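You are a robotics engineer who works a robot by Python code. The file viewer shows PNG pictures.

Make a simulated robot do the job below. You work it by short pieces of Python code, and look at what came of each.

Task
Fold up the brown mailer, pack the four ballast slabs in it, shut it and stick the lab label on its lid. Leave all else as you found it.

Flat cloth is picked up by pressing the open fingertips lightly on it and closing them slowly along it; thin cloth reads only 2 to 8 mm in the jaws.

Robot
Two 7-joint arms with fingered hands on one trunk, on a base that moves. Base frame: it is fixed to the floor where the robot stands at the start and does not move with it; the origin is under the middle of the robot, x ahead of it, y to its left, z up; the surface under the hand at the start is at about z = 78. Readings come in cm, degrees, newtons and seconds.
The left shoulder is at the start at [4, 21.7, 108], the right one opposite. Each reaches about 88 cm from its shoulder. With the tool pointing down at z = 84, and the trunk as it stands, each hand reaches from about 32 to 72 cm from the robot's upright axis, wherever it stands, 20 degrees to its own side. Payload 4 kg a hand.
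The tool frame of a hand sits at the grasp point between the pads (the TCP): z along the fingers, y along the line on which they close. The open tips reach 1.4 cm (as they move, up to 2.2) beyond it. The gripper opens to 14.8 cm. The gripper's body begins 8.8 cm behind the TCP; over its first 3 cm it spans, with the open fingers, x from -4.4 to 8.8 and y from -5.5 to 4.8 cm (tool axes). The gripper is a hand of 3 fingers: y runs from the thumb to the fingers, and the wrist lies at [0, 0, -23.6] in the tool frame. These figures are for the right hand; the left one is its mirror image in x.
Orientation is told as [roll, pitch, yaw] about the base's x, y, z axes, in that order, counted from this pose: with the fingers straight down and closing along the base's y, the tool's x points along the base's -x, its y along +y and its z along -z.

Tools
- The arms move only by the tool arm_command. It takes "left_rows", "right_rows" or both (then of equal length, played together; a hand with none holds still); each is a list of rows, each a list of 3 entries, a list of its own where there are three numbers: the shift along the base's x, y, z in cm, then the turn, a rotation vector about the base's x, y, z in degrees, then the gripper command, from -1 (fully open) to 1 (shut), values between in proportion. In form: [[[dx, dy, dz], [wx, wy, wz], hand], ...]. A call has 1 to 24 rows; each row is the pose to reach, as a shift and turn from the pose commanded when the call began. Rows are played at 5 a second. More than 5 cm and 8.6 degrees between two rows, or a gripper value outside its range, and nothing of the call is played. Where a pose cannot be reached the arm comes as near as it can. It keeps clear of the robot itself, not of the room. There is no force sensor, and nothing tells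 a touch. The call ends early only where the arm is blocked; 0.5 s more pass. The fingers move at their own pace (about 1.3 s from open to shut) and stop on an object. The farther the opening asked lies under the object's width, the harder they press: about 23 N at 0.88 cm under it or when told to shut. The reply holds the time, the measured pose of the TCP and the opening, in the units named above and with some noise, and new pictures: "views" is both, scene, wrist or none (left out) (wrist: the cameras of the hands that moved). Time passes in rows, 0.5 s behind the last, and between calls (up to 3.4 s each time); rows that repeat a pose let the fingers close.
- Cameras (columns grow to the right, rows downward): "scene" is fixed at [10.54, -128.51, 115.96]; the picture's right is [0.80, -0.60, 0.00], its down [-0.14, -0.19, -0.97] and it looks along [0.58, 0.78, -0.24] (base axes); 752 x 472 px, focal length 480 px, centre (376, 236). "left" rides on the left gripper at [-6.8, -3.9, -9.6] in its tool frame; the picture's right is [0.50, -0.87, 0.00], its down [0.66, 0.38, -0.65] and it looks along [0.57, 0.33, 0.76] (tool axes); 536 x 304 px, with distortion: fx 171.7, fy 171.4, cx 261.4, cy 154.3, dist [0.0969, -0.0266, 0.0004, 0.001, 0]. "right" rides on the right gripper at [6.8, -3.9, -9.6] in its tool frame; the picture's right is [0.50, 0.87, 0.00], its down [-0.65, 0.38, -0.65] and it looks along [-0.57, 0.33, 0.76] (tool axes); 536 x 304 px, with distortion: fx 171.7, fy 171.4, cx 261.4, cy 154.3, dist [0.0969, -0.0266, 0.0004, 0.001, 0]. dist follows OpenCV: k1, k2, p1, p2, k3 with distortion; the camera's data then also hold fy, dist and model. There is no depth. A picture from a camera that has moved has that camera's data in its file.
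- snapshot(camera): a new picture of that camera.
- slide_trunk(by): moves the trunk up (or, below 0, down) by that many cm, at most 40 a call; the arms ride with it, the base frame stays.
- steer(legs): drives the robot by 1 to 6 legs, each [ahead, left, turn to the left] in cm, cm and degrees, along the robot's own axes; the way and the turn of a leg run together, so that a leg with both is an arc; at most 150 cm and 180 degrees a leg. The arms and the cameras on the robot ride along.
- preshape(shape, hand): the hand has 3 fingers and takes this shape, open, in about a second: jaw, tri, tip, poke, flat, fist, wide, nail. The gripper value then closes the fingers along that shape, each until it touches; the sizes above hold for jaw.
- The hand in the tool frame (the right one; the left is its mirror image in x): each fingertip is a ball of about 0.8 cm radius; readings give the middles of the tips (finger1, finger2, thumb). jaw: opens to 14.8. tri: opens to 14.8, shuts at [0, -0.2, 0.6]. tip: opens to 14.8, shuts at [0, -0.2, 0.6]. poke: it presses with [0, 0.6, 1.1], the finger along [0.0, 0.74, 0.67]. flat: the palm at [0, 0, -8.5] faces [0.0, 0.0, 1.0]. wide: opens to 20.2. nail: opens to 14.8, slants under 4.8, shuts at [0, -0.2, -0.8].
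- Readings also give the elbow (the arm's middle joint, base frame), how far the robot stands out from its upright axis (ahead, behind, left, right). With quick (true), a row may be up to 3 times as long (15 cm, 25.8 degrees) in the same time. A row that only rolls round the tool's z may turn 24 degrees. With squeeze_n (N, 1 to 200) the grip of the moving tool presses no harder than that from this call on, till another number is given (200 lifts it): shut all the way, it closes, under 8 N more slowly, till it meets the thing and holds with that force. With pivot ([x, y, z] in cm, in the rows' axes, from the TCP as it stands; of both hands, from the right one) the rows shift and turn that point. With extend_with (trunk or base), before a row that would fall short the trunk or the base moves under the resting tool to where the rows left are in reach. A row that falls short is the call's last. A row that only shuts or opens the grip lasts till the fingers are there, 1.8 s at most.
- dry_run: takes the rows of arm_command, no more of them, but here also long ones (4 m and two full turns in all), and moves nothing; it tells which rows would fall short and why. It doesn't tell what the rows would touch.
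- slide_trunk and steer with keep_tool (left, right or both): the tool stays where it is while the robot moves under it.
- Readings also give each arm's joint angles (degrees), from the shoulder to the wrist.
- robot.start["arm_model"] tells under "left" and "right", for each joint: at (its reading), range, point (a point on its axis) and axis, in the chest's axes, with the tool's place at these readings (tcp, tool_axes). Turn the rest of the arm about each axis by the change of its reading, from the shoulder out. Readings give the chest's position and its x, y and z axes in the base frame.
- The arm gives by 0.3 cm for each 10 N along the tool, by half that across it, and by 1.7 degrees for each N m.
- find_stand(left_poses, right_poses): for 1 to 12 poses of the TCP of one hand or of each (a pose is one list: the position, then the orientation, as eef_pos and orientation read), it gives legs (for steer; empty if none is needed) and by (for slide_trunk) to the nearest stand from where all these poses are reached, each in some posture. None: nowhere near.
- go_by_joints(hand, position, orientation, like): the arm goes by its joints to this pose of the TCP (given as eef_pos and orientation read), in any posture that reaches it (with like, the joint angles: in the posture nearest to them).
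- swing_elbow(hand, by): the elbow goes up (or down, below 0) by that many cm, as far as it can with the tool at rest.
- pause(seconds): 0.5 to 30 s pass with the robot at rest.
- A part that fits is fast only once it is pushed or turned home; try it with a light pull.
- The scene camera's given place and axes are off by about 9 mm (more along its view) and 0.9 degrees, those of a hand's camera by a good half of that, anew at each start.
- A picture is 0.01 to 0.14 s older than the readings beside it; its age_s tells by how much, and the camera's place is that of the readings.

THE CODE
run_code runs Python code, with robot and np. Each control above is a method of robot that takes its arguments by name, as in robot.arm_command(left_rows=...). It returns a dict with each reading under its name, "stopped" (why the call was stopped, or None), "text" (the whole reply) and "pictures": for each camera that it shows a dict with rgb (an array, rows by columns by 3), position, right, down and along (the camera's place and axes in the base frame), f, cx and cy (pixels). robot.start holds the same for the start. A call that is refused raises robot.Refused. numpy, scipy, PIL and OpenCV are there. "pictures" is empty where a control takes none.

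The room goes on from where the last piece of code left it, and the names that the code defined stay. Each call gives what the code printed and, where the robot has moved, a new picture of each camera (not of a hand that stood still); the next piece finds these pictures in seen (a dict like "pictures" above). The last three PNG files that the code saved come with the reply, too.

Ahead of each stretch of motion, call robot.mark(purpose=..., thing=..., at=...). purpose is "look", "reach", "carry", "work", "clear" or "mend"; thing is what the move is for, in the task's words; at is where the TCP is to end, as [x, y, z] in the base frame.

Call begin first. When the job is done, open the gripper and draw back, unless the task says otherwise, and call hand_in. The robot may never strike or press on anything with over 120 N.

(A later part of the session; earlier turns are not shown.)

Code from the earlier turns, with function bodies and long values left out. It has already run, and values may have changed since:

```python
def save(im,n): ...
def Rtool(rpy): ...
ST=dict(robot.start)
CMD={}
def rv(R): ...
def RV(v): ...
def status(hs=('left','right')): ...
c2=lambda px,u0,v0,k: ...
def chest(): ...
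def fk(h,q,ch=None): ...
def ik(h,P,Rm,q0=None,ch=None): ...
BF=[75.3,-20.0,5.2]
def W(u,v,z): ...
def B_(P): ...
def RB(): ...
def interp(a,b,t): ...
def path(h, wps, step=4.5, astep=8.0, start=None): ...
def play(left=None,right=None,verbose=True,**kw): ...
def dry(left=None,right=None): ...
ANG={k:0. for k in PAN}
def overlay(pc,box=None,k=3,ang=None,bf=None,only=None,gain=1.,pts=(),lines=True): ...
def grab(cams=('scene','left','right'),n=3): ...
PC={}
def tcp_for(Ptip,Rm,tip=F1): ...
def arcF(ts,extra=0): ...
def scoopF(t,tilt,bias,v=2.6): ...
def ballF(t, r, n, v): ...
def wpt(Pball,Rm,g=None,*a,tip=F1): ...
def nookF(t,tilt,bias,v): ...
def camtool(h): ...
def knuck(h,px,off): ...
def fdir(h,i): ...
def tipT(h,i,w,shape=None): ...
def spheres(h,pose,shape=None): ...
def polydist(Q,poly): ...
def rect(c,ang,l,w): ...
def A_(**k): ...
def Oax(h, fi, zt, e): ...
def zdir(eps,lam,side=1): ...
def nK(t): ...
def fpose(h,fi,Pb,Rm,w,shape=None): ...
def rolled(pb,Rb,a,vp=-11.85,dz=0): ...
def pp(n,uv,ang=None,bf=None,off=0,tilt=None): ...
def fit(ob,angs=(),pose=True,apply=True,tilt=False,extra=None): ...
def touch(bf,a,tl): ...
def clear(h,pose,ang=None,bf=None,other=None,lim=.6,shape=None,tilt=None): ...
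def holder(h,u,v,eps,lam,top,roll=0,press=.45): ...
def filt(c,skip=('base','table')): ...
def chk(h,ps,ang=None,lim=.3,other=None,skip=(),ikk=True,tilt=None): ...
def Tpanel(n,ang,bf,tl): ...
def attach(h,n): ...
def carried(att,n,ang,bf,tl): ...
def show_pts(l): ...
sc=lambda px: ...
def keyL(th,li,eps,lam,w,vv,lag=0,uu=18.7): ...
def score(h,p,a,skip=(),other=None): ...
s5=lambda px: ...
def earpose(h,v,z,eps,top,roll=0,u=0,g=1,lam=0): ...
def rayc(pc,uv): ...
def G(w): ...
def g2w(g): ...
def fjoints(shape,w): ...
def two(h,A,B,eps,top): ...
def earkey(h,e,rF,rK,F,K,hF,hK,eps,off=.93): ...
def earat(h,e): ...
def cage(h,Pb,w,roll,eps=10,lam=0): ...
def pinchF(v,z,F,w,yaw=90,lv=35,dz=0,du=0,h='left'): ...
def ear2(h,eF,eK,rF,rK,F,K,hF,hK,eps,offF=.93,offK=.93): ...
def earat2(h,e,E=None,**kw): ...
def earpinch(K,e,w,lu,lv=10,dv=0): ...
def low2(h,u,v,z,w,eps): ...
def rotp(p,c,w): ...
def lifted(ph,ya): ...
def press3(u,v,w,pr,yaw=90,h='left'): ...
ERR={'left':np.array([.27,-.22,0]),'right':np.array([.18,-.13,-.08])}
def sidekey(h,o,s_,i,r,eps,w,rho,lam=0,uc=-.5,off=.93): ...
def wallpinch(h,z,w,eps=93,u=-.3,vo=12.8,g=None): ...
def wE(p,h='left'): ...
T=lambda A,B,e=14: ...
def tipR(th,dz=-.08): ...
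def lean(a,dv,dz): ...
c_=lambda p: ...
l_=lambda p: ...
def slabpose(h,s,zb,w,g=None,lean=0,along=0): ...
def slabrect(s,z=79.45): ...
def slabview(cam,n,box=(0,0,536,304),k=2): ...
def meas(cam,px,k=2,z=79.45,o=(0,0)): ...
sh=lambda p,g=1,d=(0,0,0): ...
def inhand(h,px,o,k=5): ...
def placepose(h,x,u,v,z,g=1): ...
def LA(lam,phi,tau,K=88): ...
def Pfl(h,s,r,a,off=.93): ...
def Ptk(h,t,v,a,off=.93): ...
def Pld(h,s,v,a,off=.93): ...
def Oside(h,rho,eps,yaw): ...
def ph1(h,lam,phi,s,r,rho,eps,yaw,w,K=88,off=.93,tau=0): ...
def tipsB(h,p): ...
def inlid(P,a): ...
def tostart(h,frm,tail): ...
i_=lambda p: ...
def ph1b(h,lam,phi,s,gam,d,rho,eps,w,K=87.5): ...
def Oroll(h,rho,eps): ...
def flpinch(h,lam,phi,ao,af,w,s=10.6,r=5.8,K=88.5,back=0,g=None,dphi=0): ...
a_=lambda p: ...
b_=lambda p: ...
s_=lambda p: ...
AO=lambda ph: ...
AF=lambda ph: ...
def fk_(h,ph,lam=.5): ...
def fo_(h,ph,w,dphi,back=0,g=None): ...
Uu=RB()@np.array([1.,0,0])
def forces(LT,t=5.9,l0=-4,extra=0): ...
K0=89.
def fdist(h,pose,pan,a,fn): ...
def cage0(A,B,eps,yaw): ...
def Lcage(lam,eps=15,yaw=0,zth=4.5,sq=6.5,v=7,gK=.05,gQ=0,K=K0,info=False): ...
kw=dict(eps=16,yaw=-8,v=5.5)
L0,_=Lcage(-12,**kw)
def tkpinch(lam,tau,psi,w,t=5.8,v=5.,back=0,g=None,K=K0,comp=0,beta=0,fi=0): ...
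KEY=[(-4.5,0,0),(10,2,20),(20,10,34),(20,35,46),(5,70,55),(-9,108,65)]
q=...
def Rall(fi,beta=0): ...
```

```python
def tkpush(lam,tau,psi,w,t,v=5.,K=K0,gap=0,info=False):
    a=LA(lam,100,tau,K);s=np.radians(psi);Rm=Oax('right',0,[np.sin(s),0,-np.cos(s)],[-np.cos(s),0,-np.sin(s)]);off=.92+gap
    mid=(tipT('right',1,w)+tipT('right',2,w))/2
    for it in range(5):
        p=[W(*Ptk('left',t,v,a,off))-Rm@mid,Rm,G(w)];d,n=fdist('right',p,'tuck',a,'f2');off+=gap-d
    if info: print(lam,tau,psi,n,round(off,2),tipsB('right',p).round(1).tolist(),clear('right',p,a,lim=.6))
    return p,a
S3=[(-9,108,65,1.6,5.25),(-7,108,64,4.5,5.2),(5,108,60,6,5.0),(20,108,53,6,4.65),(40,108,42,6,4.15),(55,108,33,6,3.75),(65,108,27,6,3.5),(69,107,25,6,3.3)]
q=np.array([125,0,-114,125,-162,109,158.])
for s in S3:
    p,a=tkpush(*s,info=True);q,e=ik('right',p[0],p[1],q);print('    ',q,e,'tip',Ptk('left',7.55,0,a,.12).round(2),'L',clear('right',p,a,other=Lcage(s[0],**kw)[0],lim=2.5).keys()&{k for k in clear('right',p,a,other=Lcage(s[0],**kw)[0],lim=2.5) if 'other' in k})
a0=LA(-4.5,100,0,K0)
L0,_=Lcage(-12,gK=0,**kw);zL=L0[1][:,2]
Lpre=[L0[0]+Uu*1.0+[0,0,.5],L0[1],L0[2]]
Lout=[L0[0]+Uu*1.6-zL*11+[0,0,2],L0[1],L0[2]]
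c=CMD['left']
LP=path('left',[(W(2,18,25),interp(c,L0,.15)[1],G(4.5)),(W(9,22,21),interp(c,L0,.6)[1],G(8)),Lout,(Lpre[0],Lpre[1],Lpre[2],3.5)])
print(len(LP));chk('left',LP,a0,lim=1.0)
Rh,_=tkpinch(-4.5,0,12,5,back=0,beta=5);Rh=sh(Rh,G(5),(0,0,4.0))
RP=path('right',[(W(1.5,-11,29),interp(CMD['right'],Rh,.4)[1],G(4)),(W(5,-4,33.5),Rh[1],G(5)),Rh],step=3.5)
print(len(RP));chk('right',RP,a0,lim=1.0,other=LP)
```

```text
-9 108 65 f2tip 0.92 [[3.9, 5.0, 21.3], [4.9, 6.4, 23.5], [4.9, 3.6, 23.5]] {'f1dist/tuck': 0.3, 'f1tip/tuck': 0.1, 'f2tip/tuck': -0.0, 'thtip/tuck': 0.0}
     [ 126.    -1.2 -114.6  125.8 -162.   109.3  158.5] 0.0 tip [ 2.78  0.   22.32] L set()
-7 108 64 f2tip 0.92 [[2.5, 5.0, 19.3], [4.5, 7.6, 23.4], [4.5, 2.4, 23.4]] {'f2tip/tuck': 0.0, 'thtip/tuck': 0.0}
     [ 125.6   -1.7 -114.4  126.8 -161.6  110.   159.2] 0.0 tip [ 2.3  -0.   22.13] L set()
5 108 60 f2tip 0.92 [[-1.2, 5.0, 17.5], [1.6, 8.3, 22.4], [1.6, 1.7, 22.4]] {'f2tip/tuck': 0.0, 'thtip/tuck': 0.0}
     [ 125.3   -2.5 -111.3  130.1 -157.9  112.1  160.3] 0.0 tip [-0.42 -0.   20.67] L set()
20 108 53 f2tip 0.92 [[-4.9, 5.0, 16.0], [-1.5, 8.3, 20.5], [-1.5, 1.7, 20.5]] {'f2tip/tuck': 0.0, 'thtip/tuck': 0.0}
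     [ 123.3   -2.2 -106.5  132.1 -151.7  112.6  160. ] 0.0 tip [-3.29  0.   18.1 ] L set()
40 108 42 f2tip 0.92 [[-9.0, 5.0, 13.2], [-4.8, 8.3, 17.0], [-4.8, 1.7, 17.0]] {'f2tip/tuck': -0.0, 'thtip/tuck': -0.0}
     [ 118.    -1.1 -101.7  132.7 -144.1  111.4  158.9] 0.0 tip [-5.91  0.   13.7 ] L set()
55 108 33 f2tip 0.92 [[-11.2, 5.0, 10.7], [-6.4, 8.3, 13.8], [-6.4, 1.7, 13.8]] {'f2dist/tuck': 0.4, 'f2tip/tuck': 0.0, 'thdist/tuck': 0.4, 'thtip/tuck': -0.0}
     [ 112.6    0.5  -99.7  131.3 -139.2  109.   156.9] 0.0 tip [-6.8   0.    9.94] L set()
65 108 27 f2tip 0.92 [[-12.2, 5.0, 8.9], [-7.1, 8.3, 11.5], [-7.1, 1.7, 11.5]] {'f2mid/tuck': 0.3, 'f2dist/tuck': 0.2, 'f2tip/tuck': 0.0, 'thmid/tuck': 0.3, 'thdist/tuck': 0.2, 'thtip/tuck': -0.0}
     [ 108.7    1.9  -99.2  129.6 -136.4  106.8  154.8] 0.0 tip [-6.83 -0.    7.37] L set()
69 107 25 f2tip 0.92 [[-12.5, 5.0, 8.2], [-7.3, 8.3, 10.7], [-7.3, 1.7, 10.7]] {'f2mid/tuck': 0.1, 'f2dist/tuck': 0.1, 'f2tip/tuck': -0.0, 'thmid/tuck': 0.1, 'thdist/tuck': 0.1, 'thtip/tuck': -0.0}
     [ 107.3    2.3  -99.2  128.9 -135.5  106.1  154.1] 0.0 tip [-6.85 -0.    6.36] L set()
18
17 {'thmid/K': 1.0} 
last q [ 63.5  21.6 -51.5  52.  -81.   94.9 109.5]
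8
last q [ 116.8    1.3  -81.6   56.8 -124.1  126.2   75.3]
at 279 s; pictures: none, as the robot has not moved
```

```python
RP=path('right',[(W(1.5,-11,29),interp(CMD['right'],Rh,.4)[1],G(4)),(W(5,-4,33.5),Rh[1],G(5)),Rh],step=2.2)
print(len(RP));dry(left=LP,right=RP)
robot.mark(purpose='reach',thing='tuck of the mailer lid',at=[float(x) for x in Rh[0]])
play(left=LP,right=[wE(p,'right') for p in RP])
grab()
ANG.update(LA(-4.5,100,0,K0))
save(overlay(PC['scene'],(200,80,420,330),4,gain=1.3),'a.png')
save(overlay(PC['left'],None,2,gain=1.2),'b.png')
save(overlay(PC['right'],(130,0,400,250),4,gain=1.2),'c.png')
```

```text
13
every row is in reach
left fingertips at the last pose, as now bent (base frame): [[71.9, -16.6, 89.9], [75.3, -16.1, 87.3], [71.2, -15.5, 85.8]]
right fingertips at the last pose, as now bent (base frame): [[67.0, -15.4, 111.2], [70.5, -13.0, 112.2], [70.9, -17.3, 111.8]]
left pos [72.71, -15.45, 87.8] err [-0.36  0.29 -0.02] rerr [-0.2  0.  -0.4] w 10.31 q [63.1, 23.8, -53.2, 56.3, -78.1, 92.4, 111.3] tips [[-5.27, 3.01, 0.67], [5.2, 2.88, 0.62], [0.0, -5.99, 0.6]]
right pos [69.69, -15.5, 112.09] err [0.01 0.23 0.11] rerr [ 0.  -0.1 -0.1] w 4.99 q [117.4, 2.0, -81.9, 58.9, -123.1, 125.5, 77.2] tips [[2.84, 1.64, 0.52], [-2.84, 1.61, 0.57], [-0.07, -3.28, 0.61]]
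t 284.0 stopped None chest [14.64, -24.82, 107.09]
at 284 s; pictures: scene, right, left, a.png, b.png, c.png
```

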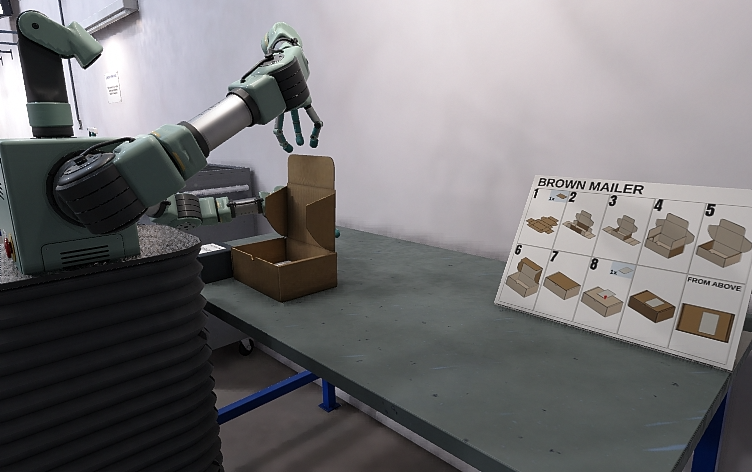

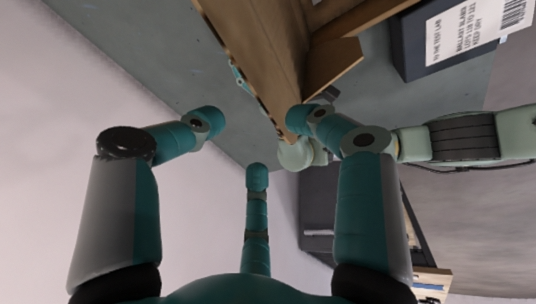

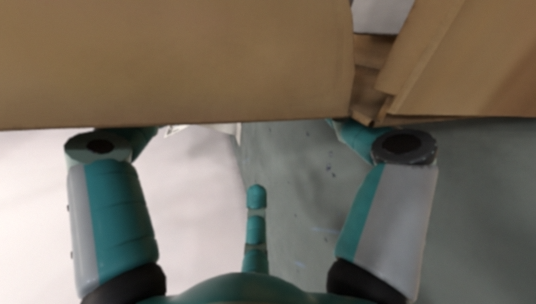

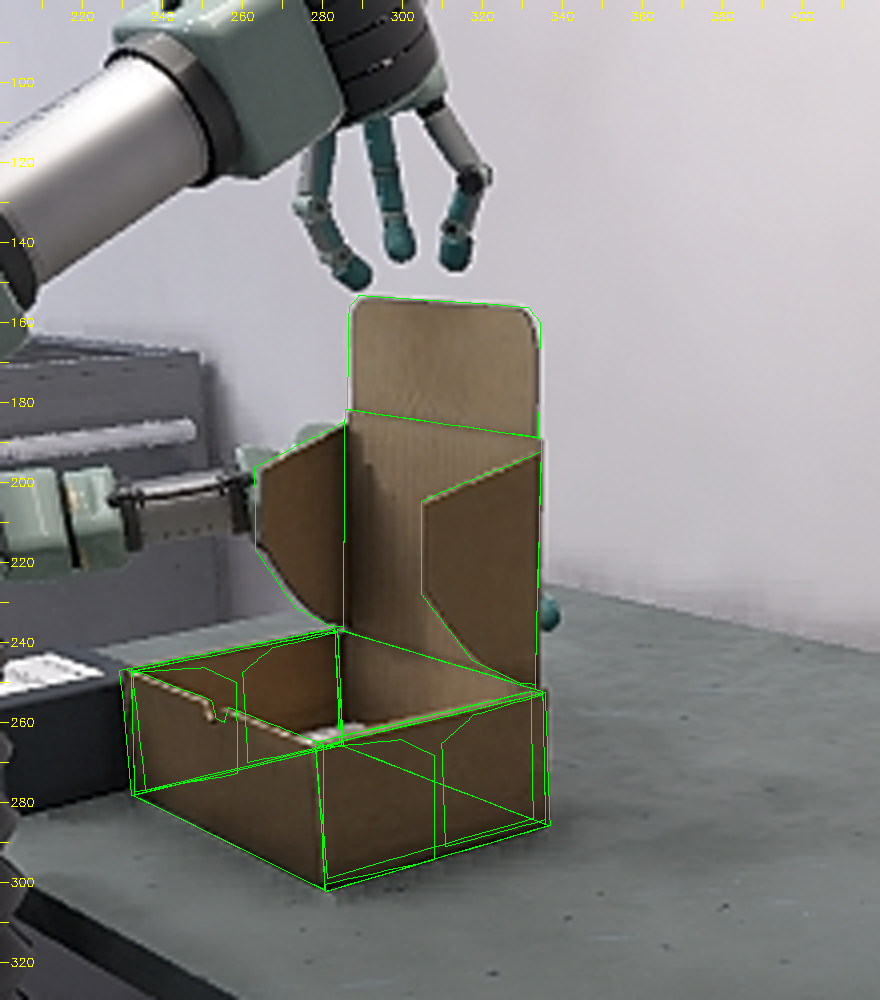

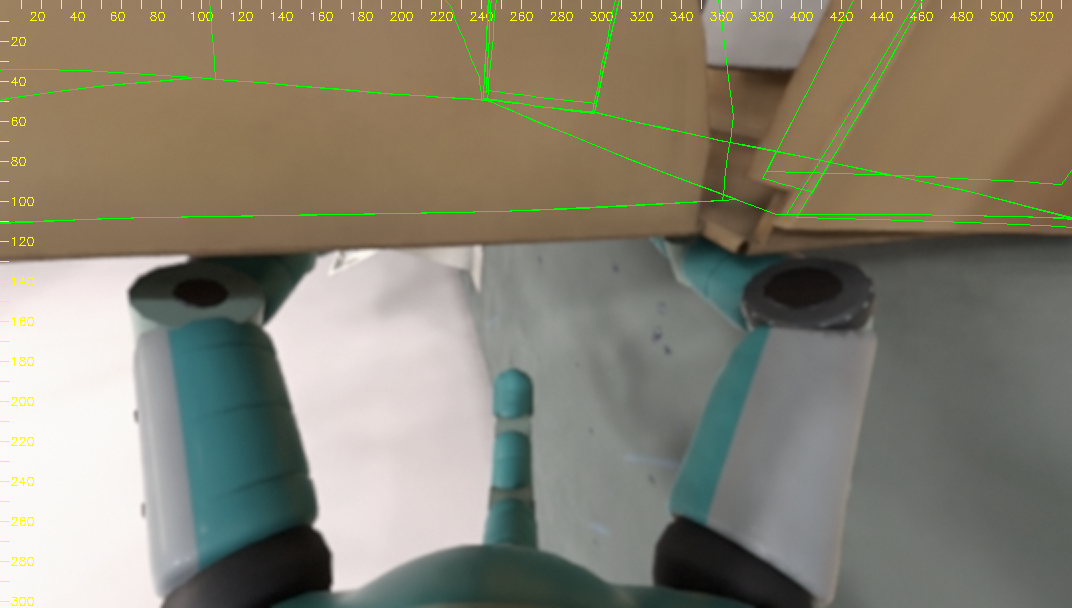

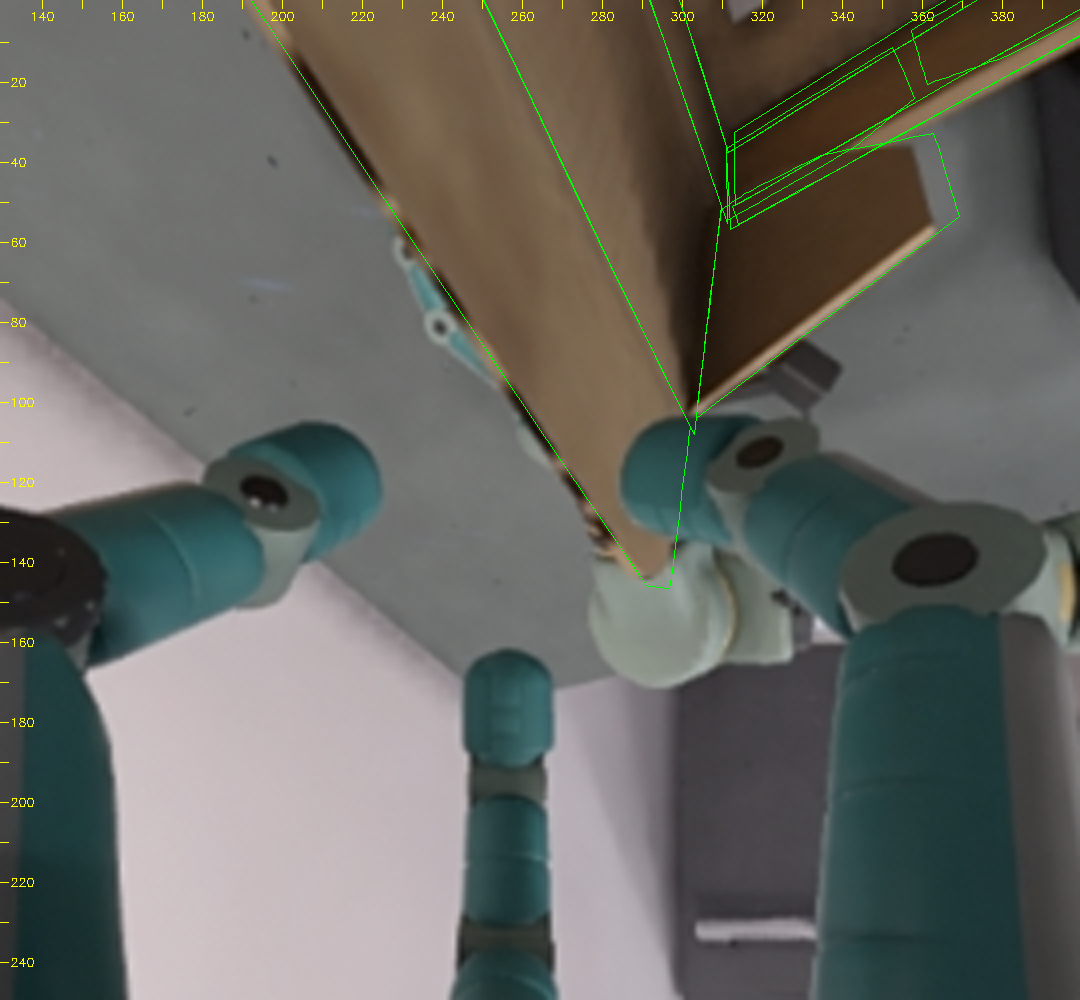

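```python
BF[0]+=.15*Uu[0];BF[1]+=.15*Uu[1]
ERR['left']=np.array([.36,-.29,.02]);ERR['right']=np.array([0,-.23,-.11])
K0=88.5
L0,_=Lcage(-12,gK=0,K=K0,**kw)
Rp,_=tkpinch(-2.8,0,12,5,beta=5,K=K0);Rq,_=tkpinch(-2.5,0,12,1.6,beta=5,K=K0);Rq0,_=tkpinch(-2.5,0,12,.9,beta=5,K=K0)
LP=path('left',[wE(L0)+[.5]])
RP=path('right',[wE(Rp,'right')+[1.4],(wE(Rq0,'right')[0],Rq0[1],G(2.0),1,2)])
print(len(LP),len(RP));chk('right',RP,LA(-2.5,100,0,K0),lim=.5,ikk=False)
robot.mark(purpose='reach',thing='tuck of the mailer lid',at=[float(x) for x in Rq0[0]])
play(left=LP,right=RP,verbose=False)
play(right=[sh(CMD['right'],1)],squeeze_n=16)
status(['left'])
grab()
ANG.update(LA(-2.5,100,0,K0))
save(overlay(PC['scene'],(200,80,420,330),4,gain=1.3),'a.png')
save(overlay(PC['left'],None,2,gain=1.2),'b.png')
save(overlay(PC['right'],(130,0,400,250),4,gain=1.2),'c.png')
```

```text
2 5
4 {'f2mid/tuck': 0.4, 'f2dist/tuck': 0.3, 'f2tip/tuck': 0.2, 'thmid/tuck': 0.3, 'thdist/tuck': 0.3, 'thtip/tuck': 0.2} 
right pos [68.17, -15.85, 108.06] err [-0.31  0.01  0.07] rerr [ 0.  -0.1 -0.3] w 1.41 q [112.8, 5.5, -80.1, 70.5, -124.5, 123.0, 86.1] tips [[0.81, 0.56, 0.31], [-0.64, 0.15, 0.21], [0.02, -0.85, 0.28]]
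t 287.2 stopped None chest [14.65, -24.82, 107.09]
left pos [72.32, -15.83, 87.61] err [-0.33  0.28  0.29] rerr [-0.1 -0.3 -0.4] w 10.31 q [62.3, 24.0, -53.0, 57.8, -78.1, 91.2, 112.3] tips [[-5.27, 3.01, 0.67], [5.2, 2.88, 0.62], [0.0, -5.99, 0.6]]
t 287.2 stopped None chest [14.65, -24.82, 107.09]
at 287 s; pictures: scene, right, left, a.png, b.png, c.png
```

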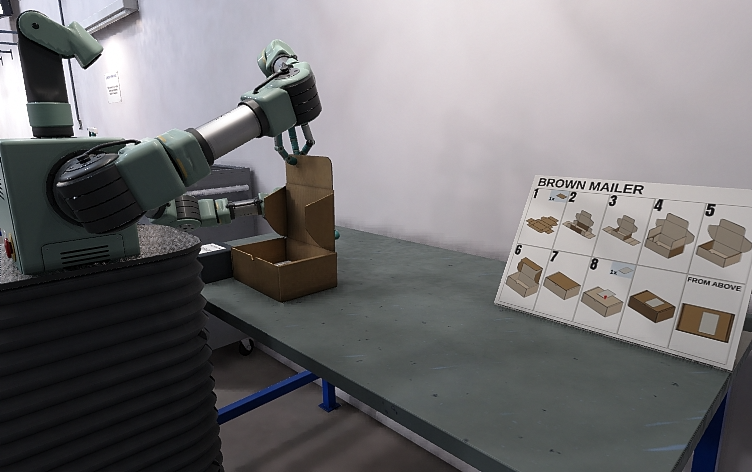

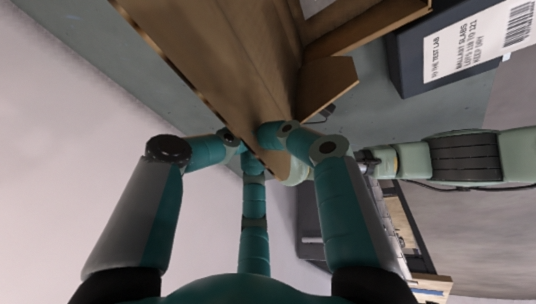

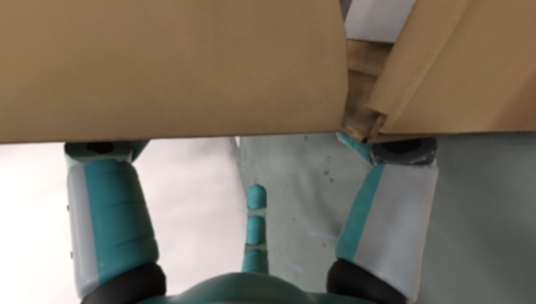

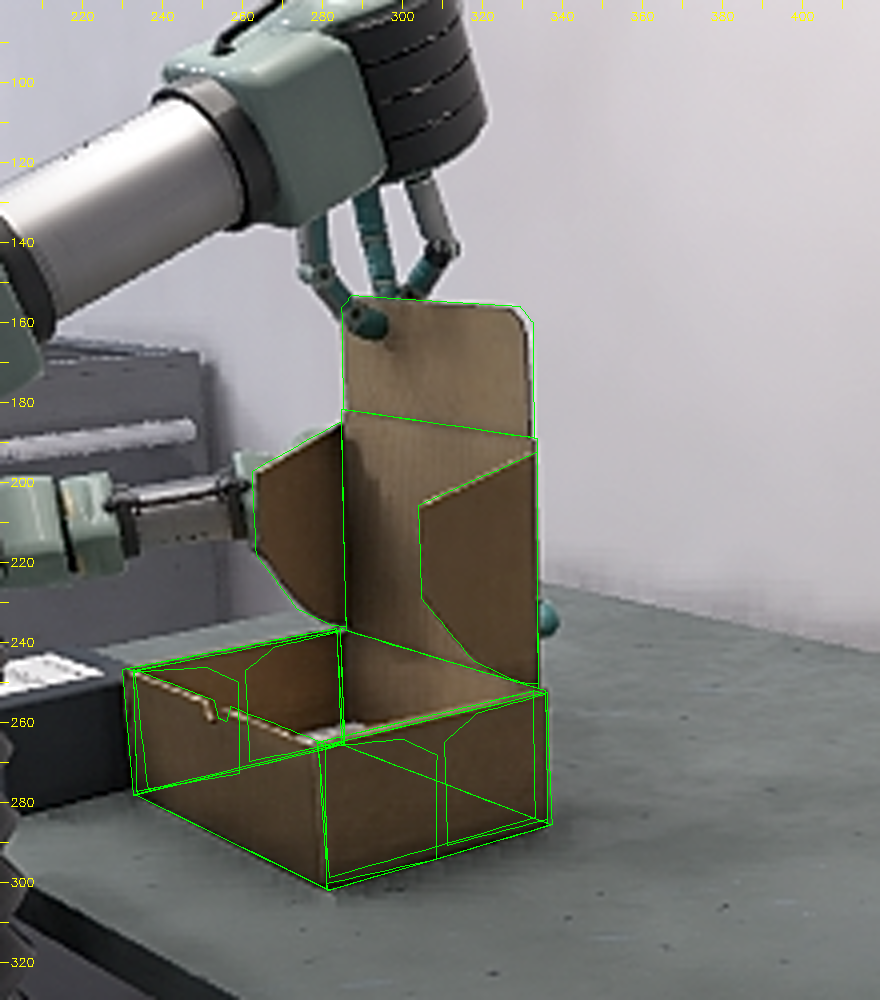

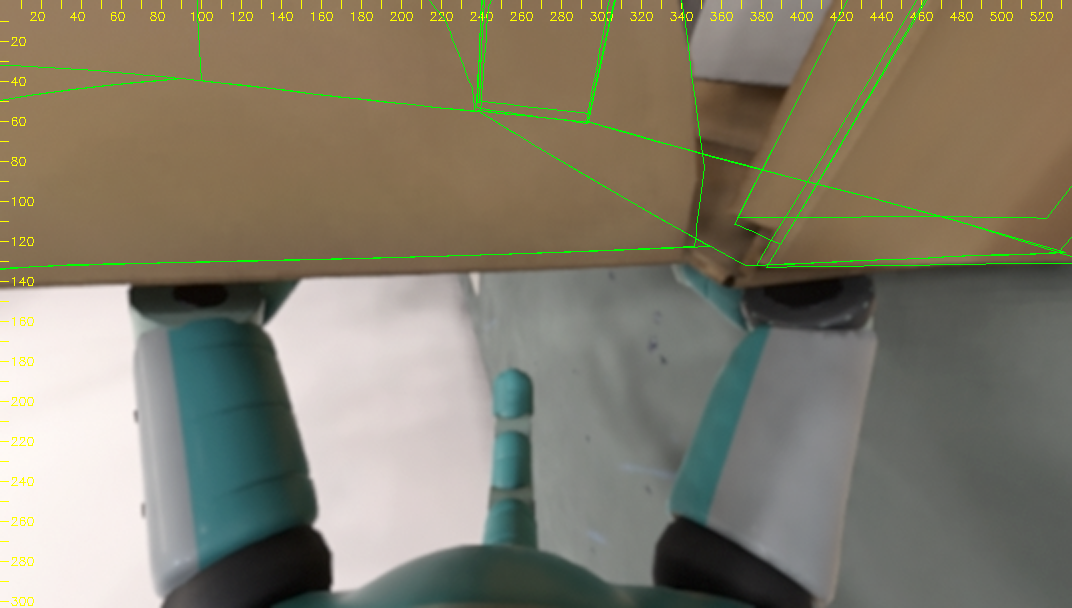

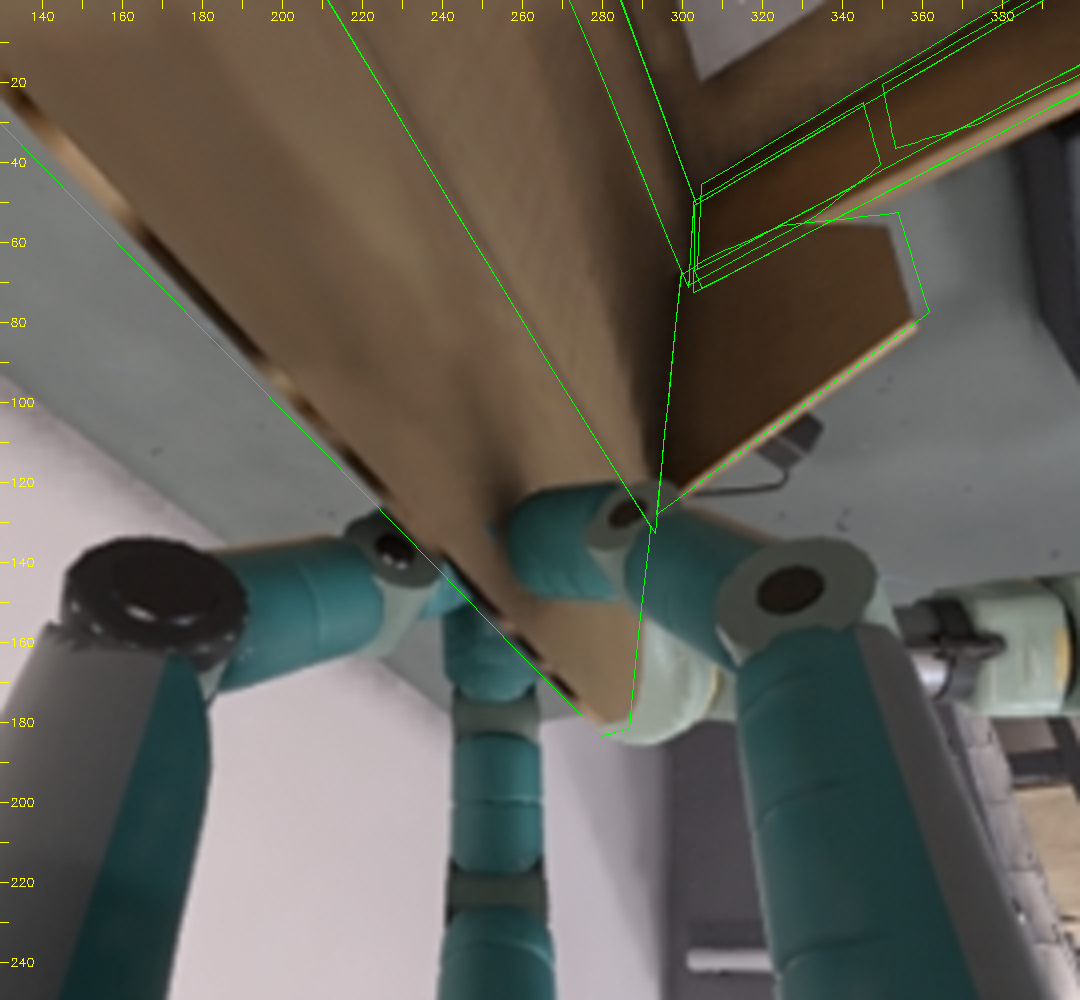

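```python
KEY=np.array([(-2.5,0,12,0),(8,3,22,0),(17,10,32,.1),(19,22,39,.2),(18,36,45,.2),(13,53,50,.2),(6,71,55,.2),(-1,90,60,.15),(-7,108,65,.1)])
from scipy.interpolate import PchipInterpolator as PI
tt=np.array([0,3,6,8,10,13,16,19,23.]);f=PI(tt,KEY)
RP=[];AS=[]
for i in range(1,24):
    l,t,s,c=f(i);p,a=tkpinch(l,t,s,.9,t=6.1,back=-.3,beta=5,K=K0,g=1,comp=c);RP.append(wE(p,'right'));AS.append(a)
print(max(np.linalg.norm(b[0]-a[0]) for a,b in zip([CMD['right']]+RP,RP)))
chk('right',RP,AS,lim=.5,skip=('tuck',),other=[CMD['left']]);dry(right=RP)
robot.mark(purpose='work',thing='tuck of the mailer lid',at=[float(x) for x in RP[-1][0]])
play(right=RP)
grab()
ANG.update(AS[-1])
save(overlay(PC['scene'],(200,80,420,330),4,gain=1.3),'a.png')
save(overlay(PC['left'],None,2,gain=1.2),'b.png')
save(overlay(PC['right'],None,2,gain=1.2),'c.png')
```

```text
1.4765311651192108
last q [ 1.289e+02 -1.000e-01 -1.182e+02  1.292e+02 -1.620e+02  1.018e+02
  1.628e+02]
every row is in reach
right fingertips at the last pose, as now bent (base frame): [[63.0, -16.1, 100.0], [63.4, -15.7, 101.3], [63.7, -16.8, 101.2]]
right pos [62.84, -16.18, 101.37] err [-0.4   0.15  0.6 ] rerr [-0.1 -0.7 -0.2] w 1.27 q [127.3, 0.2, -115.8, 129.9, -164.3, 106.8, 159.4] tips [[1.11, 0.65, 0.51], [-0.61, 0.05, 0.04], [0.02, -0.85, 0.28]]
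t 292.3 stopped None chest [14.46, -24.81, 107.54]
at 292 s; pictures: scene, right, a.png, b.png, c.png
```

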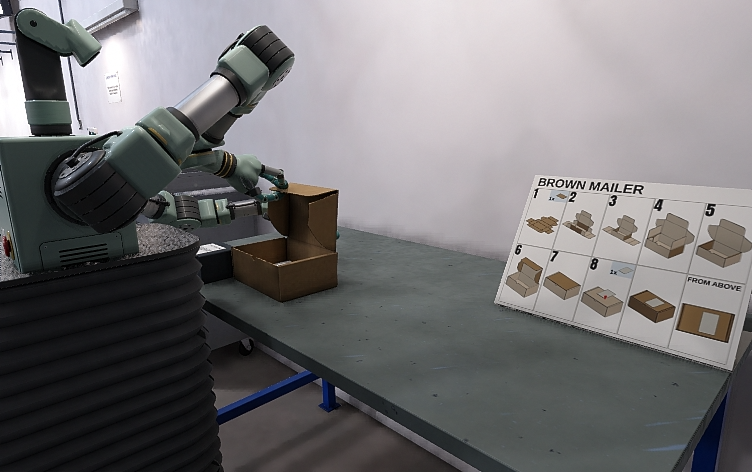

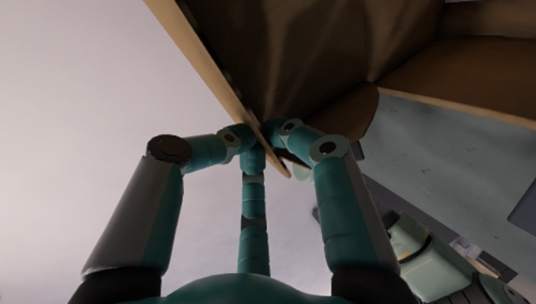

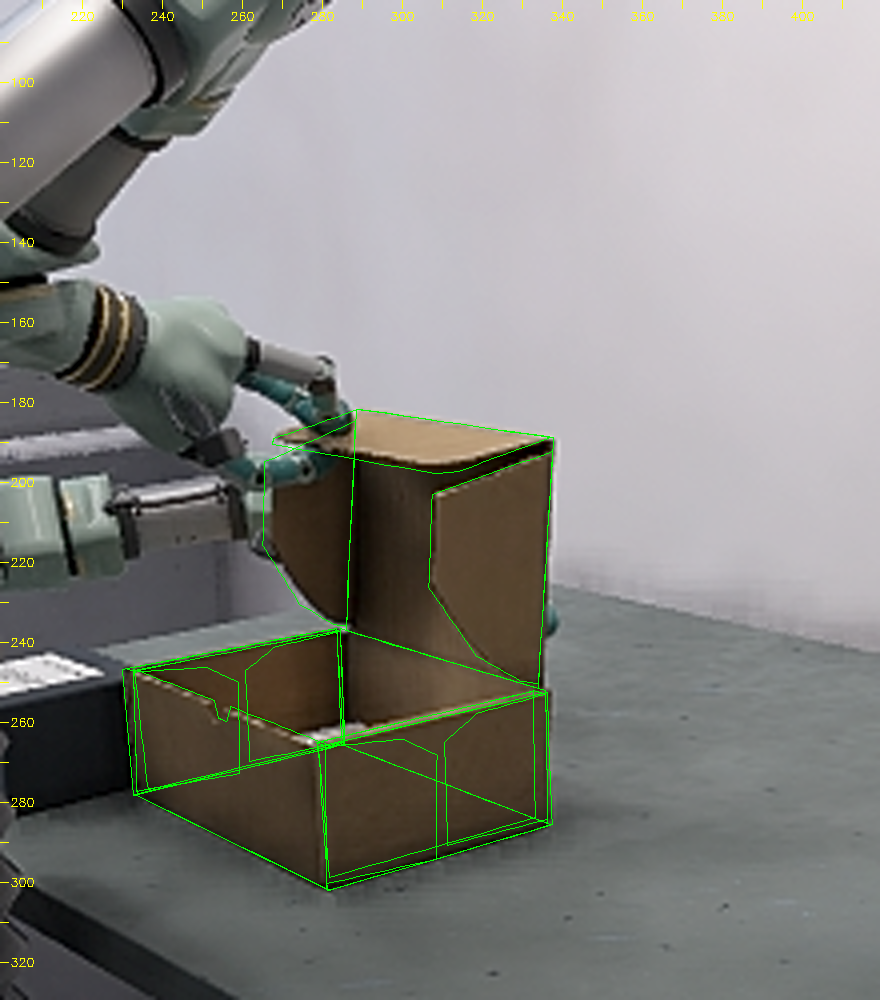

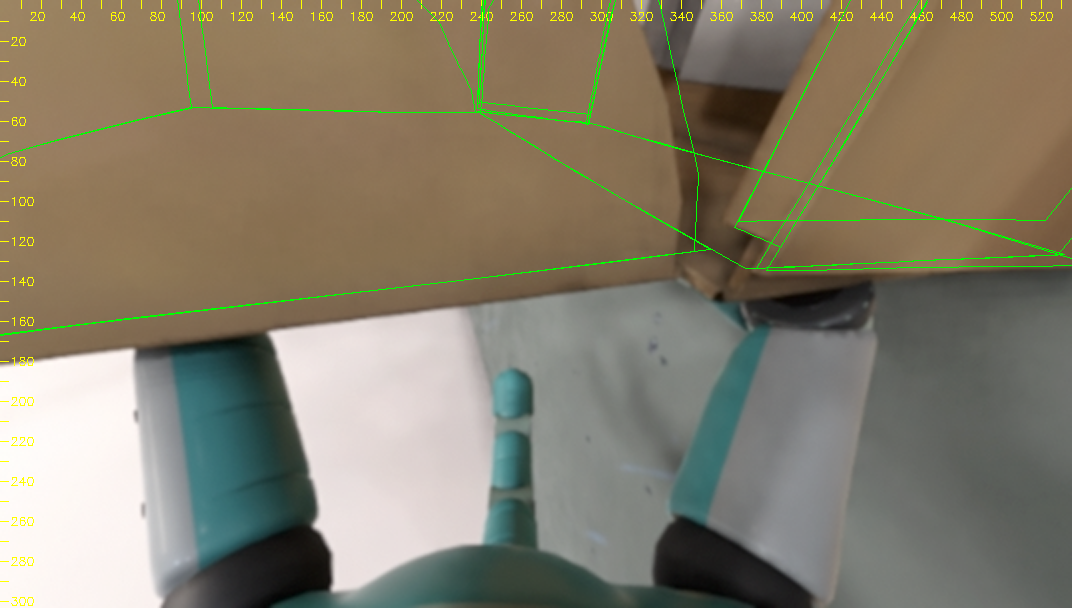

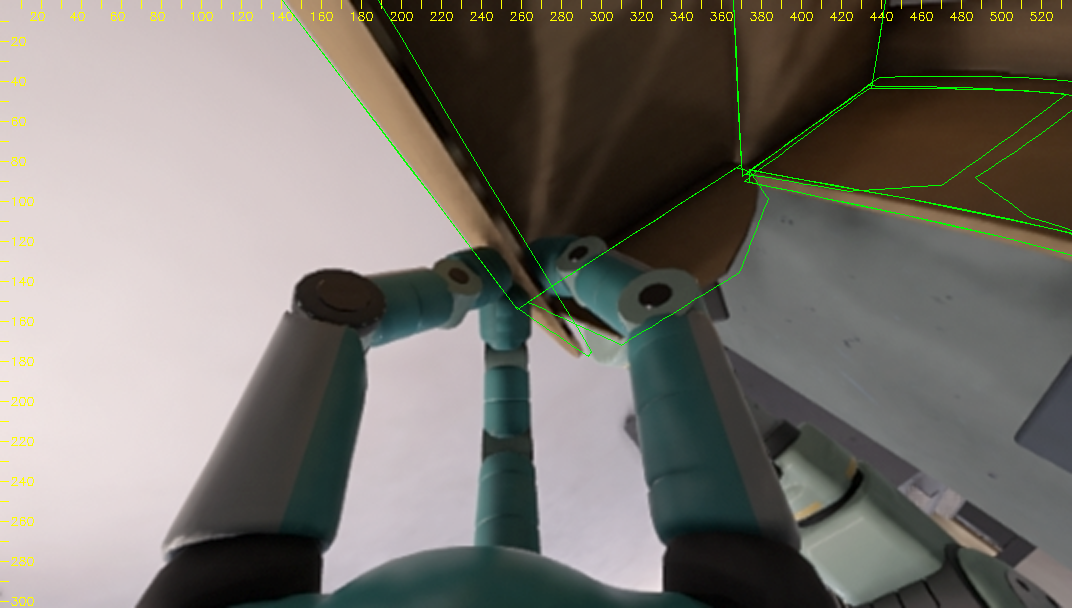

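```python
def Lcage(lam,eps=15,yaw=0,zth=4.5,sq=6.5,v=7,gK=0,gQ=0,K=86.8,Kt=88.5,info=False):
    a=LA(lam,100,100,K);at=LA(lam,100,100,Kt);oa=ob=.93
    for it in range(8):
        A=B_(pp('K',(7.75+zth,v),at,off=-oa)[0]);B=Pld('left',sq,v,a,ob)
        B[1]+=(B[2]-A[2])*np.tan(np.radians(eps))*-1
        p=cage0(A,B,eps,yaw);da,na=fdist('left',p,'K',at,'th');db,nb=fdist('left',p,'lid',a,'f1')
        oa+=gK-da;ob+=gQ-db
    if info: print(lam,'w',round(g2w(p[2]),1),na,nb,round(oa,2),round(ob,2),'tips',tipsB('left',p).round(1).tolist(),'tcp',B_(p[0]).round(1))
    return p,a
status(['left'])
K0=86.8
ERR['left']=np.array([.35,-.28,-.2]);ERR['right']=np.array([.25,-.18,-.35])
KEY=np.array([(-5,106,65,1.6,5.3),(-3,106.5,63,3.6,5.25),(4,107,60,5.6,5.05),(20,107,53,6,4.65),(36,107,44,6,4.25),(48,107,37,6,3.95)])
f=PI([1,3,6,11,16,20.],KEY);RP=[];LP=[];AS=[]
for i in range(1,21):
    l,t,s,w,t2=f(i);p,a=tkpush(l,t,s,w,t2,K=K0);RP.append(wE(p,'right'));AS.append(a)
    lq=l-np.interp(i,[0,1,5],[7,6,.5]);p=Lcage(lq,**kw)[0];p[2]=G(10.5) ;LP.append(p)
print([round(g2w(Lcage(l,**kw)[0][2]),2) for l in(-11,0,10,20,30,40,48,60,68)],g2w(CMD['left'][2]))
print(B_(CMD['right'][0]).round(2),[B_(p[0]).round(2).tolist() for p in RP[:4]],rv(RP[0][1]@CMD['right'][1].T).round(1))
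```

```text
left pos [72.25, -15.92, 87.49] err [-0.4   0.19  0.17] rerr [-0.1 -0.3 -0.4] w 10.31 q [61.5, 23.2, -51.1, 57.0, -80.4, 92.6, 111.7] tips [[-5.27, 3.01, 0.67], [5.2, 2.88, 0.62], [0.0, -5.99, 0.6]]
t 292.3 stopped None chest [14.46, -24.81, 107.54]
[10.58, 10.86, 10.97, 10.98, 10.88, 10.68, 10.45, 9.99, 9.62] 10.51099738680832
[ 3.79  4.77 22.67] [[3.5, 4.8, 22.57], [3.19, 4.8, 22.26], [2.79, 4.8, 21.97], [2.26, 4.8, 21.64]] [ 0.9  0.1 -4.9]
at 292 s; pictures: none, as the robot has not moved
```

```python
from scipy.optimize import brentq
def Lc(lam,w=10.51,**k2):
    k3=dict(kw);k3.update(k2)
    s=brentq(lambda s:g2w(Lcage(lam,sq=s,**k3)[0][2])-w,4,12,xtol=.01);p=Lcage(lam,sq=s,**k3)[0];p[2]=G(w);return p
RP=[];LP=[];AS=[];d0=None
for i in range(1,21):
    l,t,s,w,t2=f(i);p,a=tkpush(l,t,s,w,t2,K=K0)
    if d0 is None: d0=rv(CMD['right'][1]@p[1].T)
    p[1]=RV(d0*max(0,1-i/4))@p[1];RP.append(wE(p,'right'));AS.append(a)
    LP.append(wE(Lc(l-np.interp(i,[0,1,5],[7,6,.5]))))
for p in LP: p[2]=CMD['left'][2]
chk('left',LP,AS,lim=.5,skip=('/K','/lid','eKL','th'),other=RP);chk('right',RP,AS,lim=.5,skip=('tuck',));dry(left=LP,right=RP)
robot.mark(purpose='work',thing='lid of the mailer',at=[float(x) for x in RP[-1][0]])
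play(left=LP,right=RP,squeeze_n=200)
grab()
ANG.update(AS[-1])
save(overlay(PC['scene'],(200,150,380,320),6,gain=1.3),'a.png')
save(overlay(PC['left'],None,2,gain=1.2),'b.png')
save(overlay(PC['right'],None,2,gain=1.2),'c.png')
```

```text
last q [ 58.2  27.6 -49.3  73.2 -84.7  85.2  91.1]
last q [ 118.    -0.4 -104.7  131.9 -138.6  103.1  162.2]
every row is in reach
left fingertips at the last pose, as now bent (base frame): [[63.8, -18.2, 91.4], [74.1, -18.0, 90.6], [68.3, -15.1, 82.6]]
right fingertips at the last pose, as now bent (base frame): [[51.5, -17.3, 91.5], [52.6, -16.9, 92.9], [52.8, -17.9, 92.7]]
left pos [68.73, -16.51, 88.54] err [-0.28  0.28  0.15] rerr [0.1 0.1 0.1] w 10.36 q [57.9, 28.9, -49.3, 75.9, -84.0, 84.1, 92.7] tips [[-5.11, 2.96, 0.6], [5.2, 2.88, 0.62], [0.0, -5.99, 0.6]]
right pos [51.87, -17.29, 92.66] err [-0.48  0.11  0.2 ] rerr [-0.2 -0.5 -0.2] w 5.84 q [116.1, -0.9, -101.4, 132.8, -141.1, 109.6, 159.9] tips [[3.32, 1.92, 0.63], [-3.28, 1.9, 0.55], [-0.02, -3.61, 0.64]]
t 296.8 stopped None chest [14.48, -24.82, 107.55]
at 297 s; pictures: scene, right, left, a.png, b.png, c.png
```

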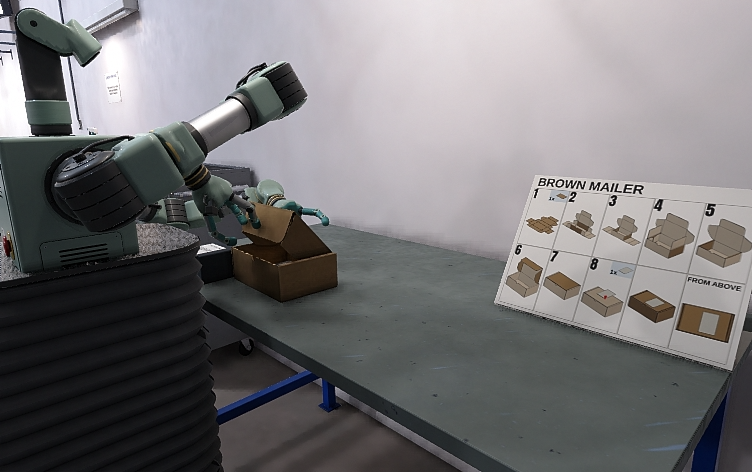

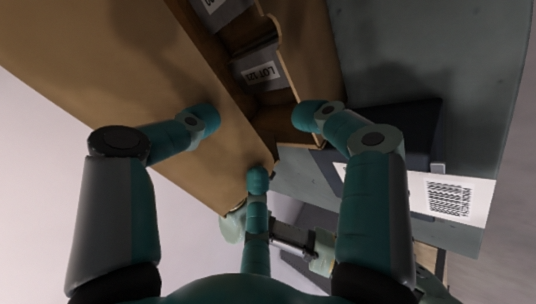

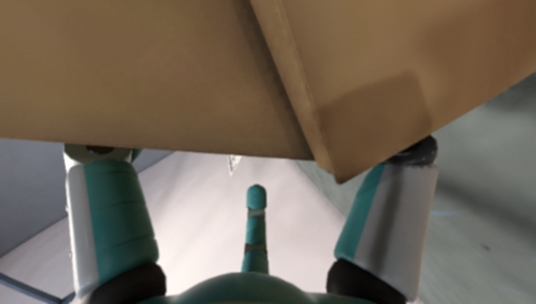

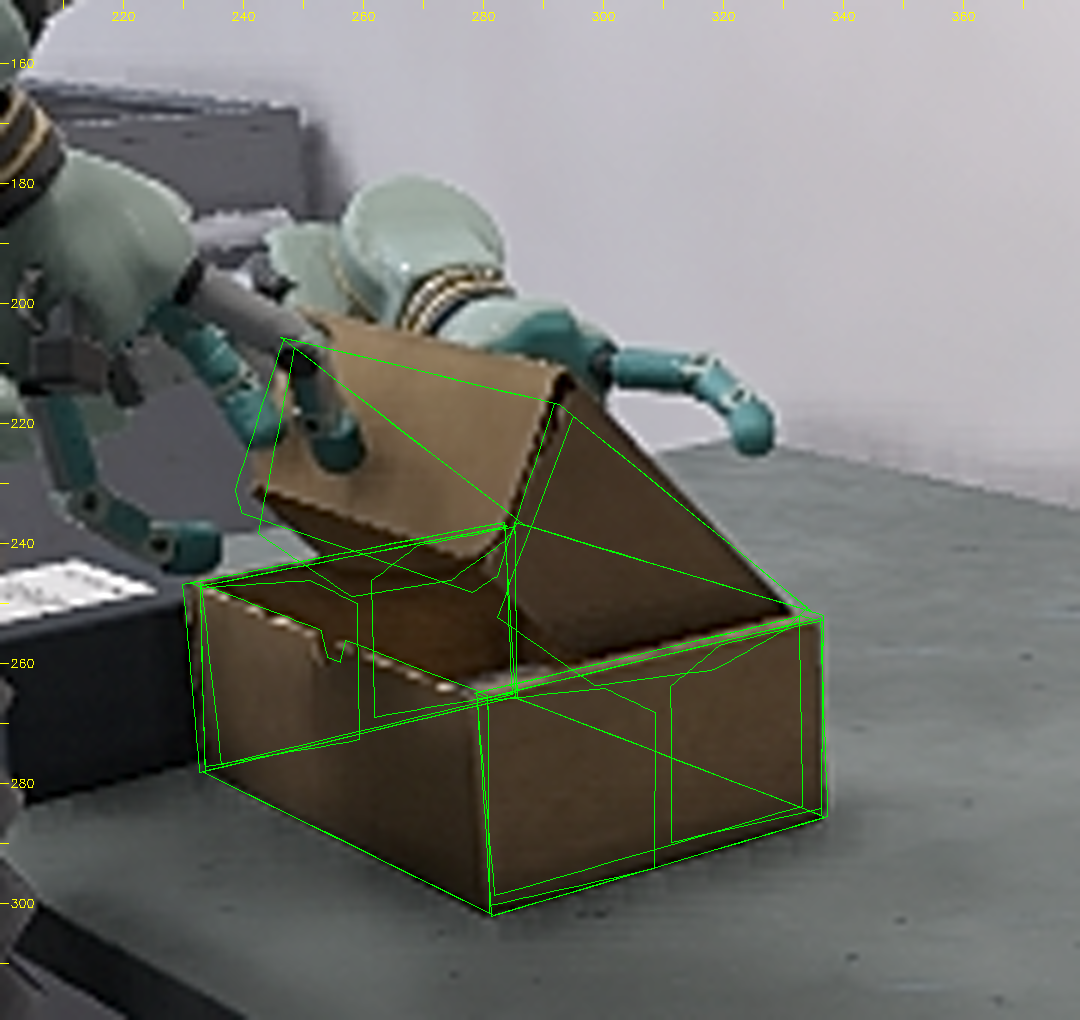

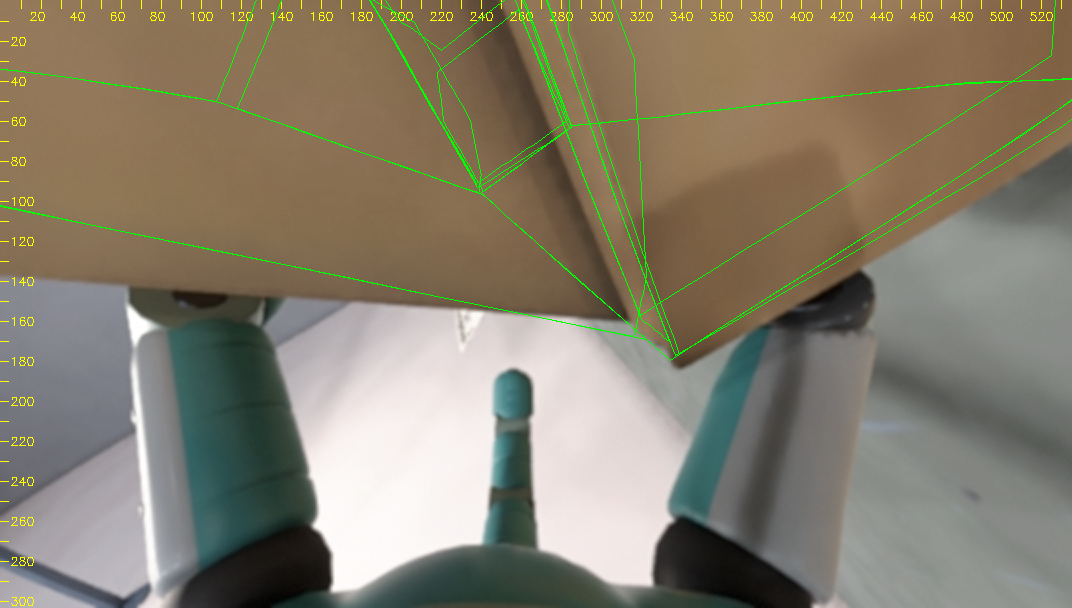

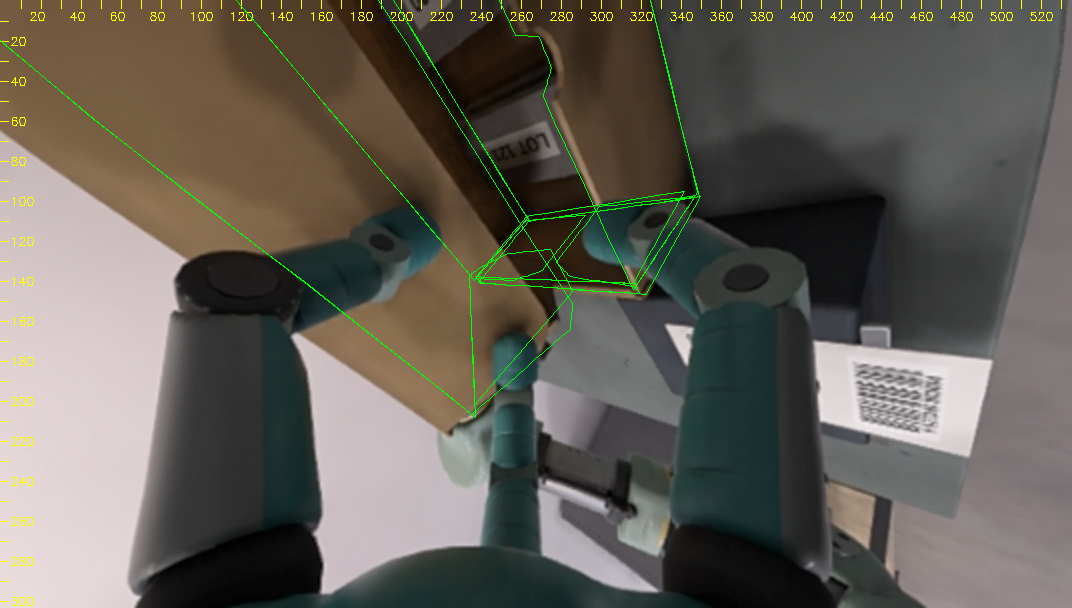

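```python
ob=[('lid',(31.2,-10.8),'scene',c2((563,374),200,150,6)),('lid',(31.2,10.8),'scene',c2((303,312),200,150,6)),
    ('tuck',(38.75,9.2),'scene',c2((256,492),200,150,6)),('tuck',(38.75,-9.2),'scene',c2((468,560),200,150,6)),
    ('lid',(31.2,10.5),'right',c2((451,432),0,0,2)),('lid',(16.4,10.8),'left',c2((622,320),0,0,2)),
    ('base',(-7.75,-11.85),'scene',c2((492,913),200,150,6))]
ANG['F']=90
fit(ob,['K','lid','tuck'],pose=False)
print('lam',ANG['lid']+ANG['K']-90,'tip',Ptk('left',7.55,0,ANG,.12))
print(clear('right',[np.array(ST['right_eef_pos']),Rtool(ST['right_orientation']),G(5.9)],ANG,lim=1),clear('left',[np.array(ST['left_eef_pos']),Rtool(ST['left_orientation']),G(10.4)],ANG,lim=1))
save(overlay(PC['scene'],(200,150,380,320),6,gain=1.3),'a.png')
save(overlay(PC['left'],None,2,gain=1.2),'b.png')
save(overlay(PC['right'],(100,0,400,250),4,gain=1.4),'c.png')
```

```text
[ 59.95 -21.46   5.75] [0. 0. 0.] {'K': 90.3, 'lid': 42.0, 'tuck': 111.7} [1.2 2.2 1.9 2.  1.3 0.9 0.3]
lam 42.23358435356624 tip [-5.86910574e+00 -7.77156117e-16  1.29227708e+01]
{'f2dist/tuck': 0.7, 'f2tip/tuck': 0.1, 'thdist/tuck': 0.8, 'thtip/tuck': 0.1} {'thprox/K': 0.5, 'thmid/K': 0.2, 'thdist/K': 0.2, 'thtip/K': 0.2, 'f1mid/lid': 0.1, 'f1dist/lid': -0.0, 'f1tip/lid': -0.2, 'thprox/eKL': 0.6, 'thprox/oL': 0.5, 'thprox/iL': 0.9}
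at 297 s; pictures: a.png, b.png, c.png
```

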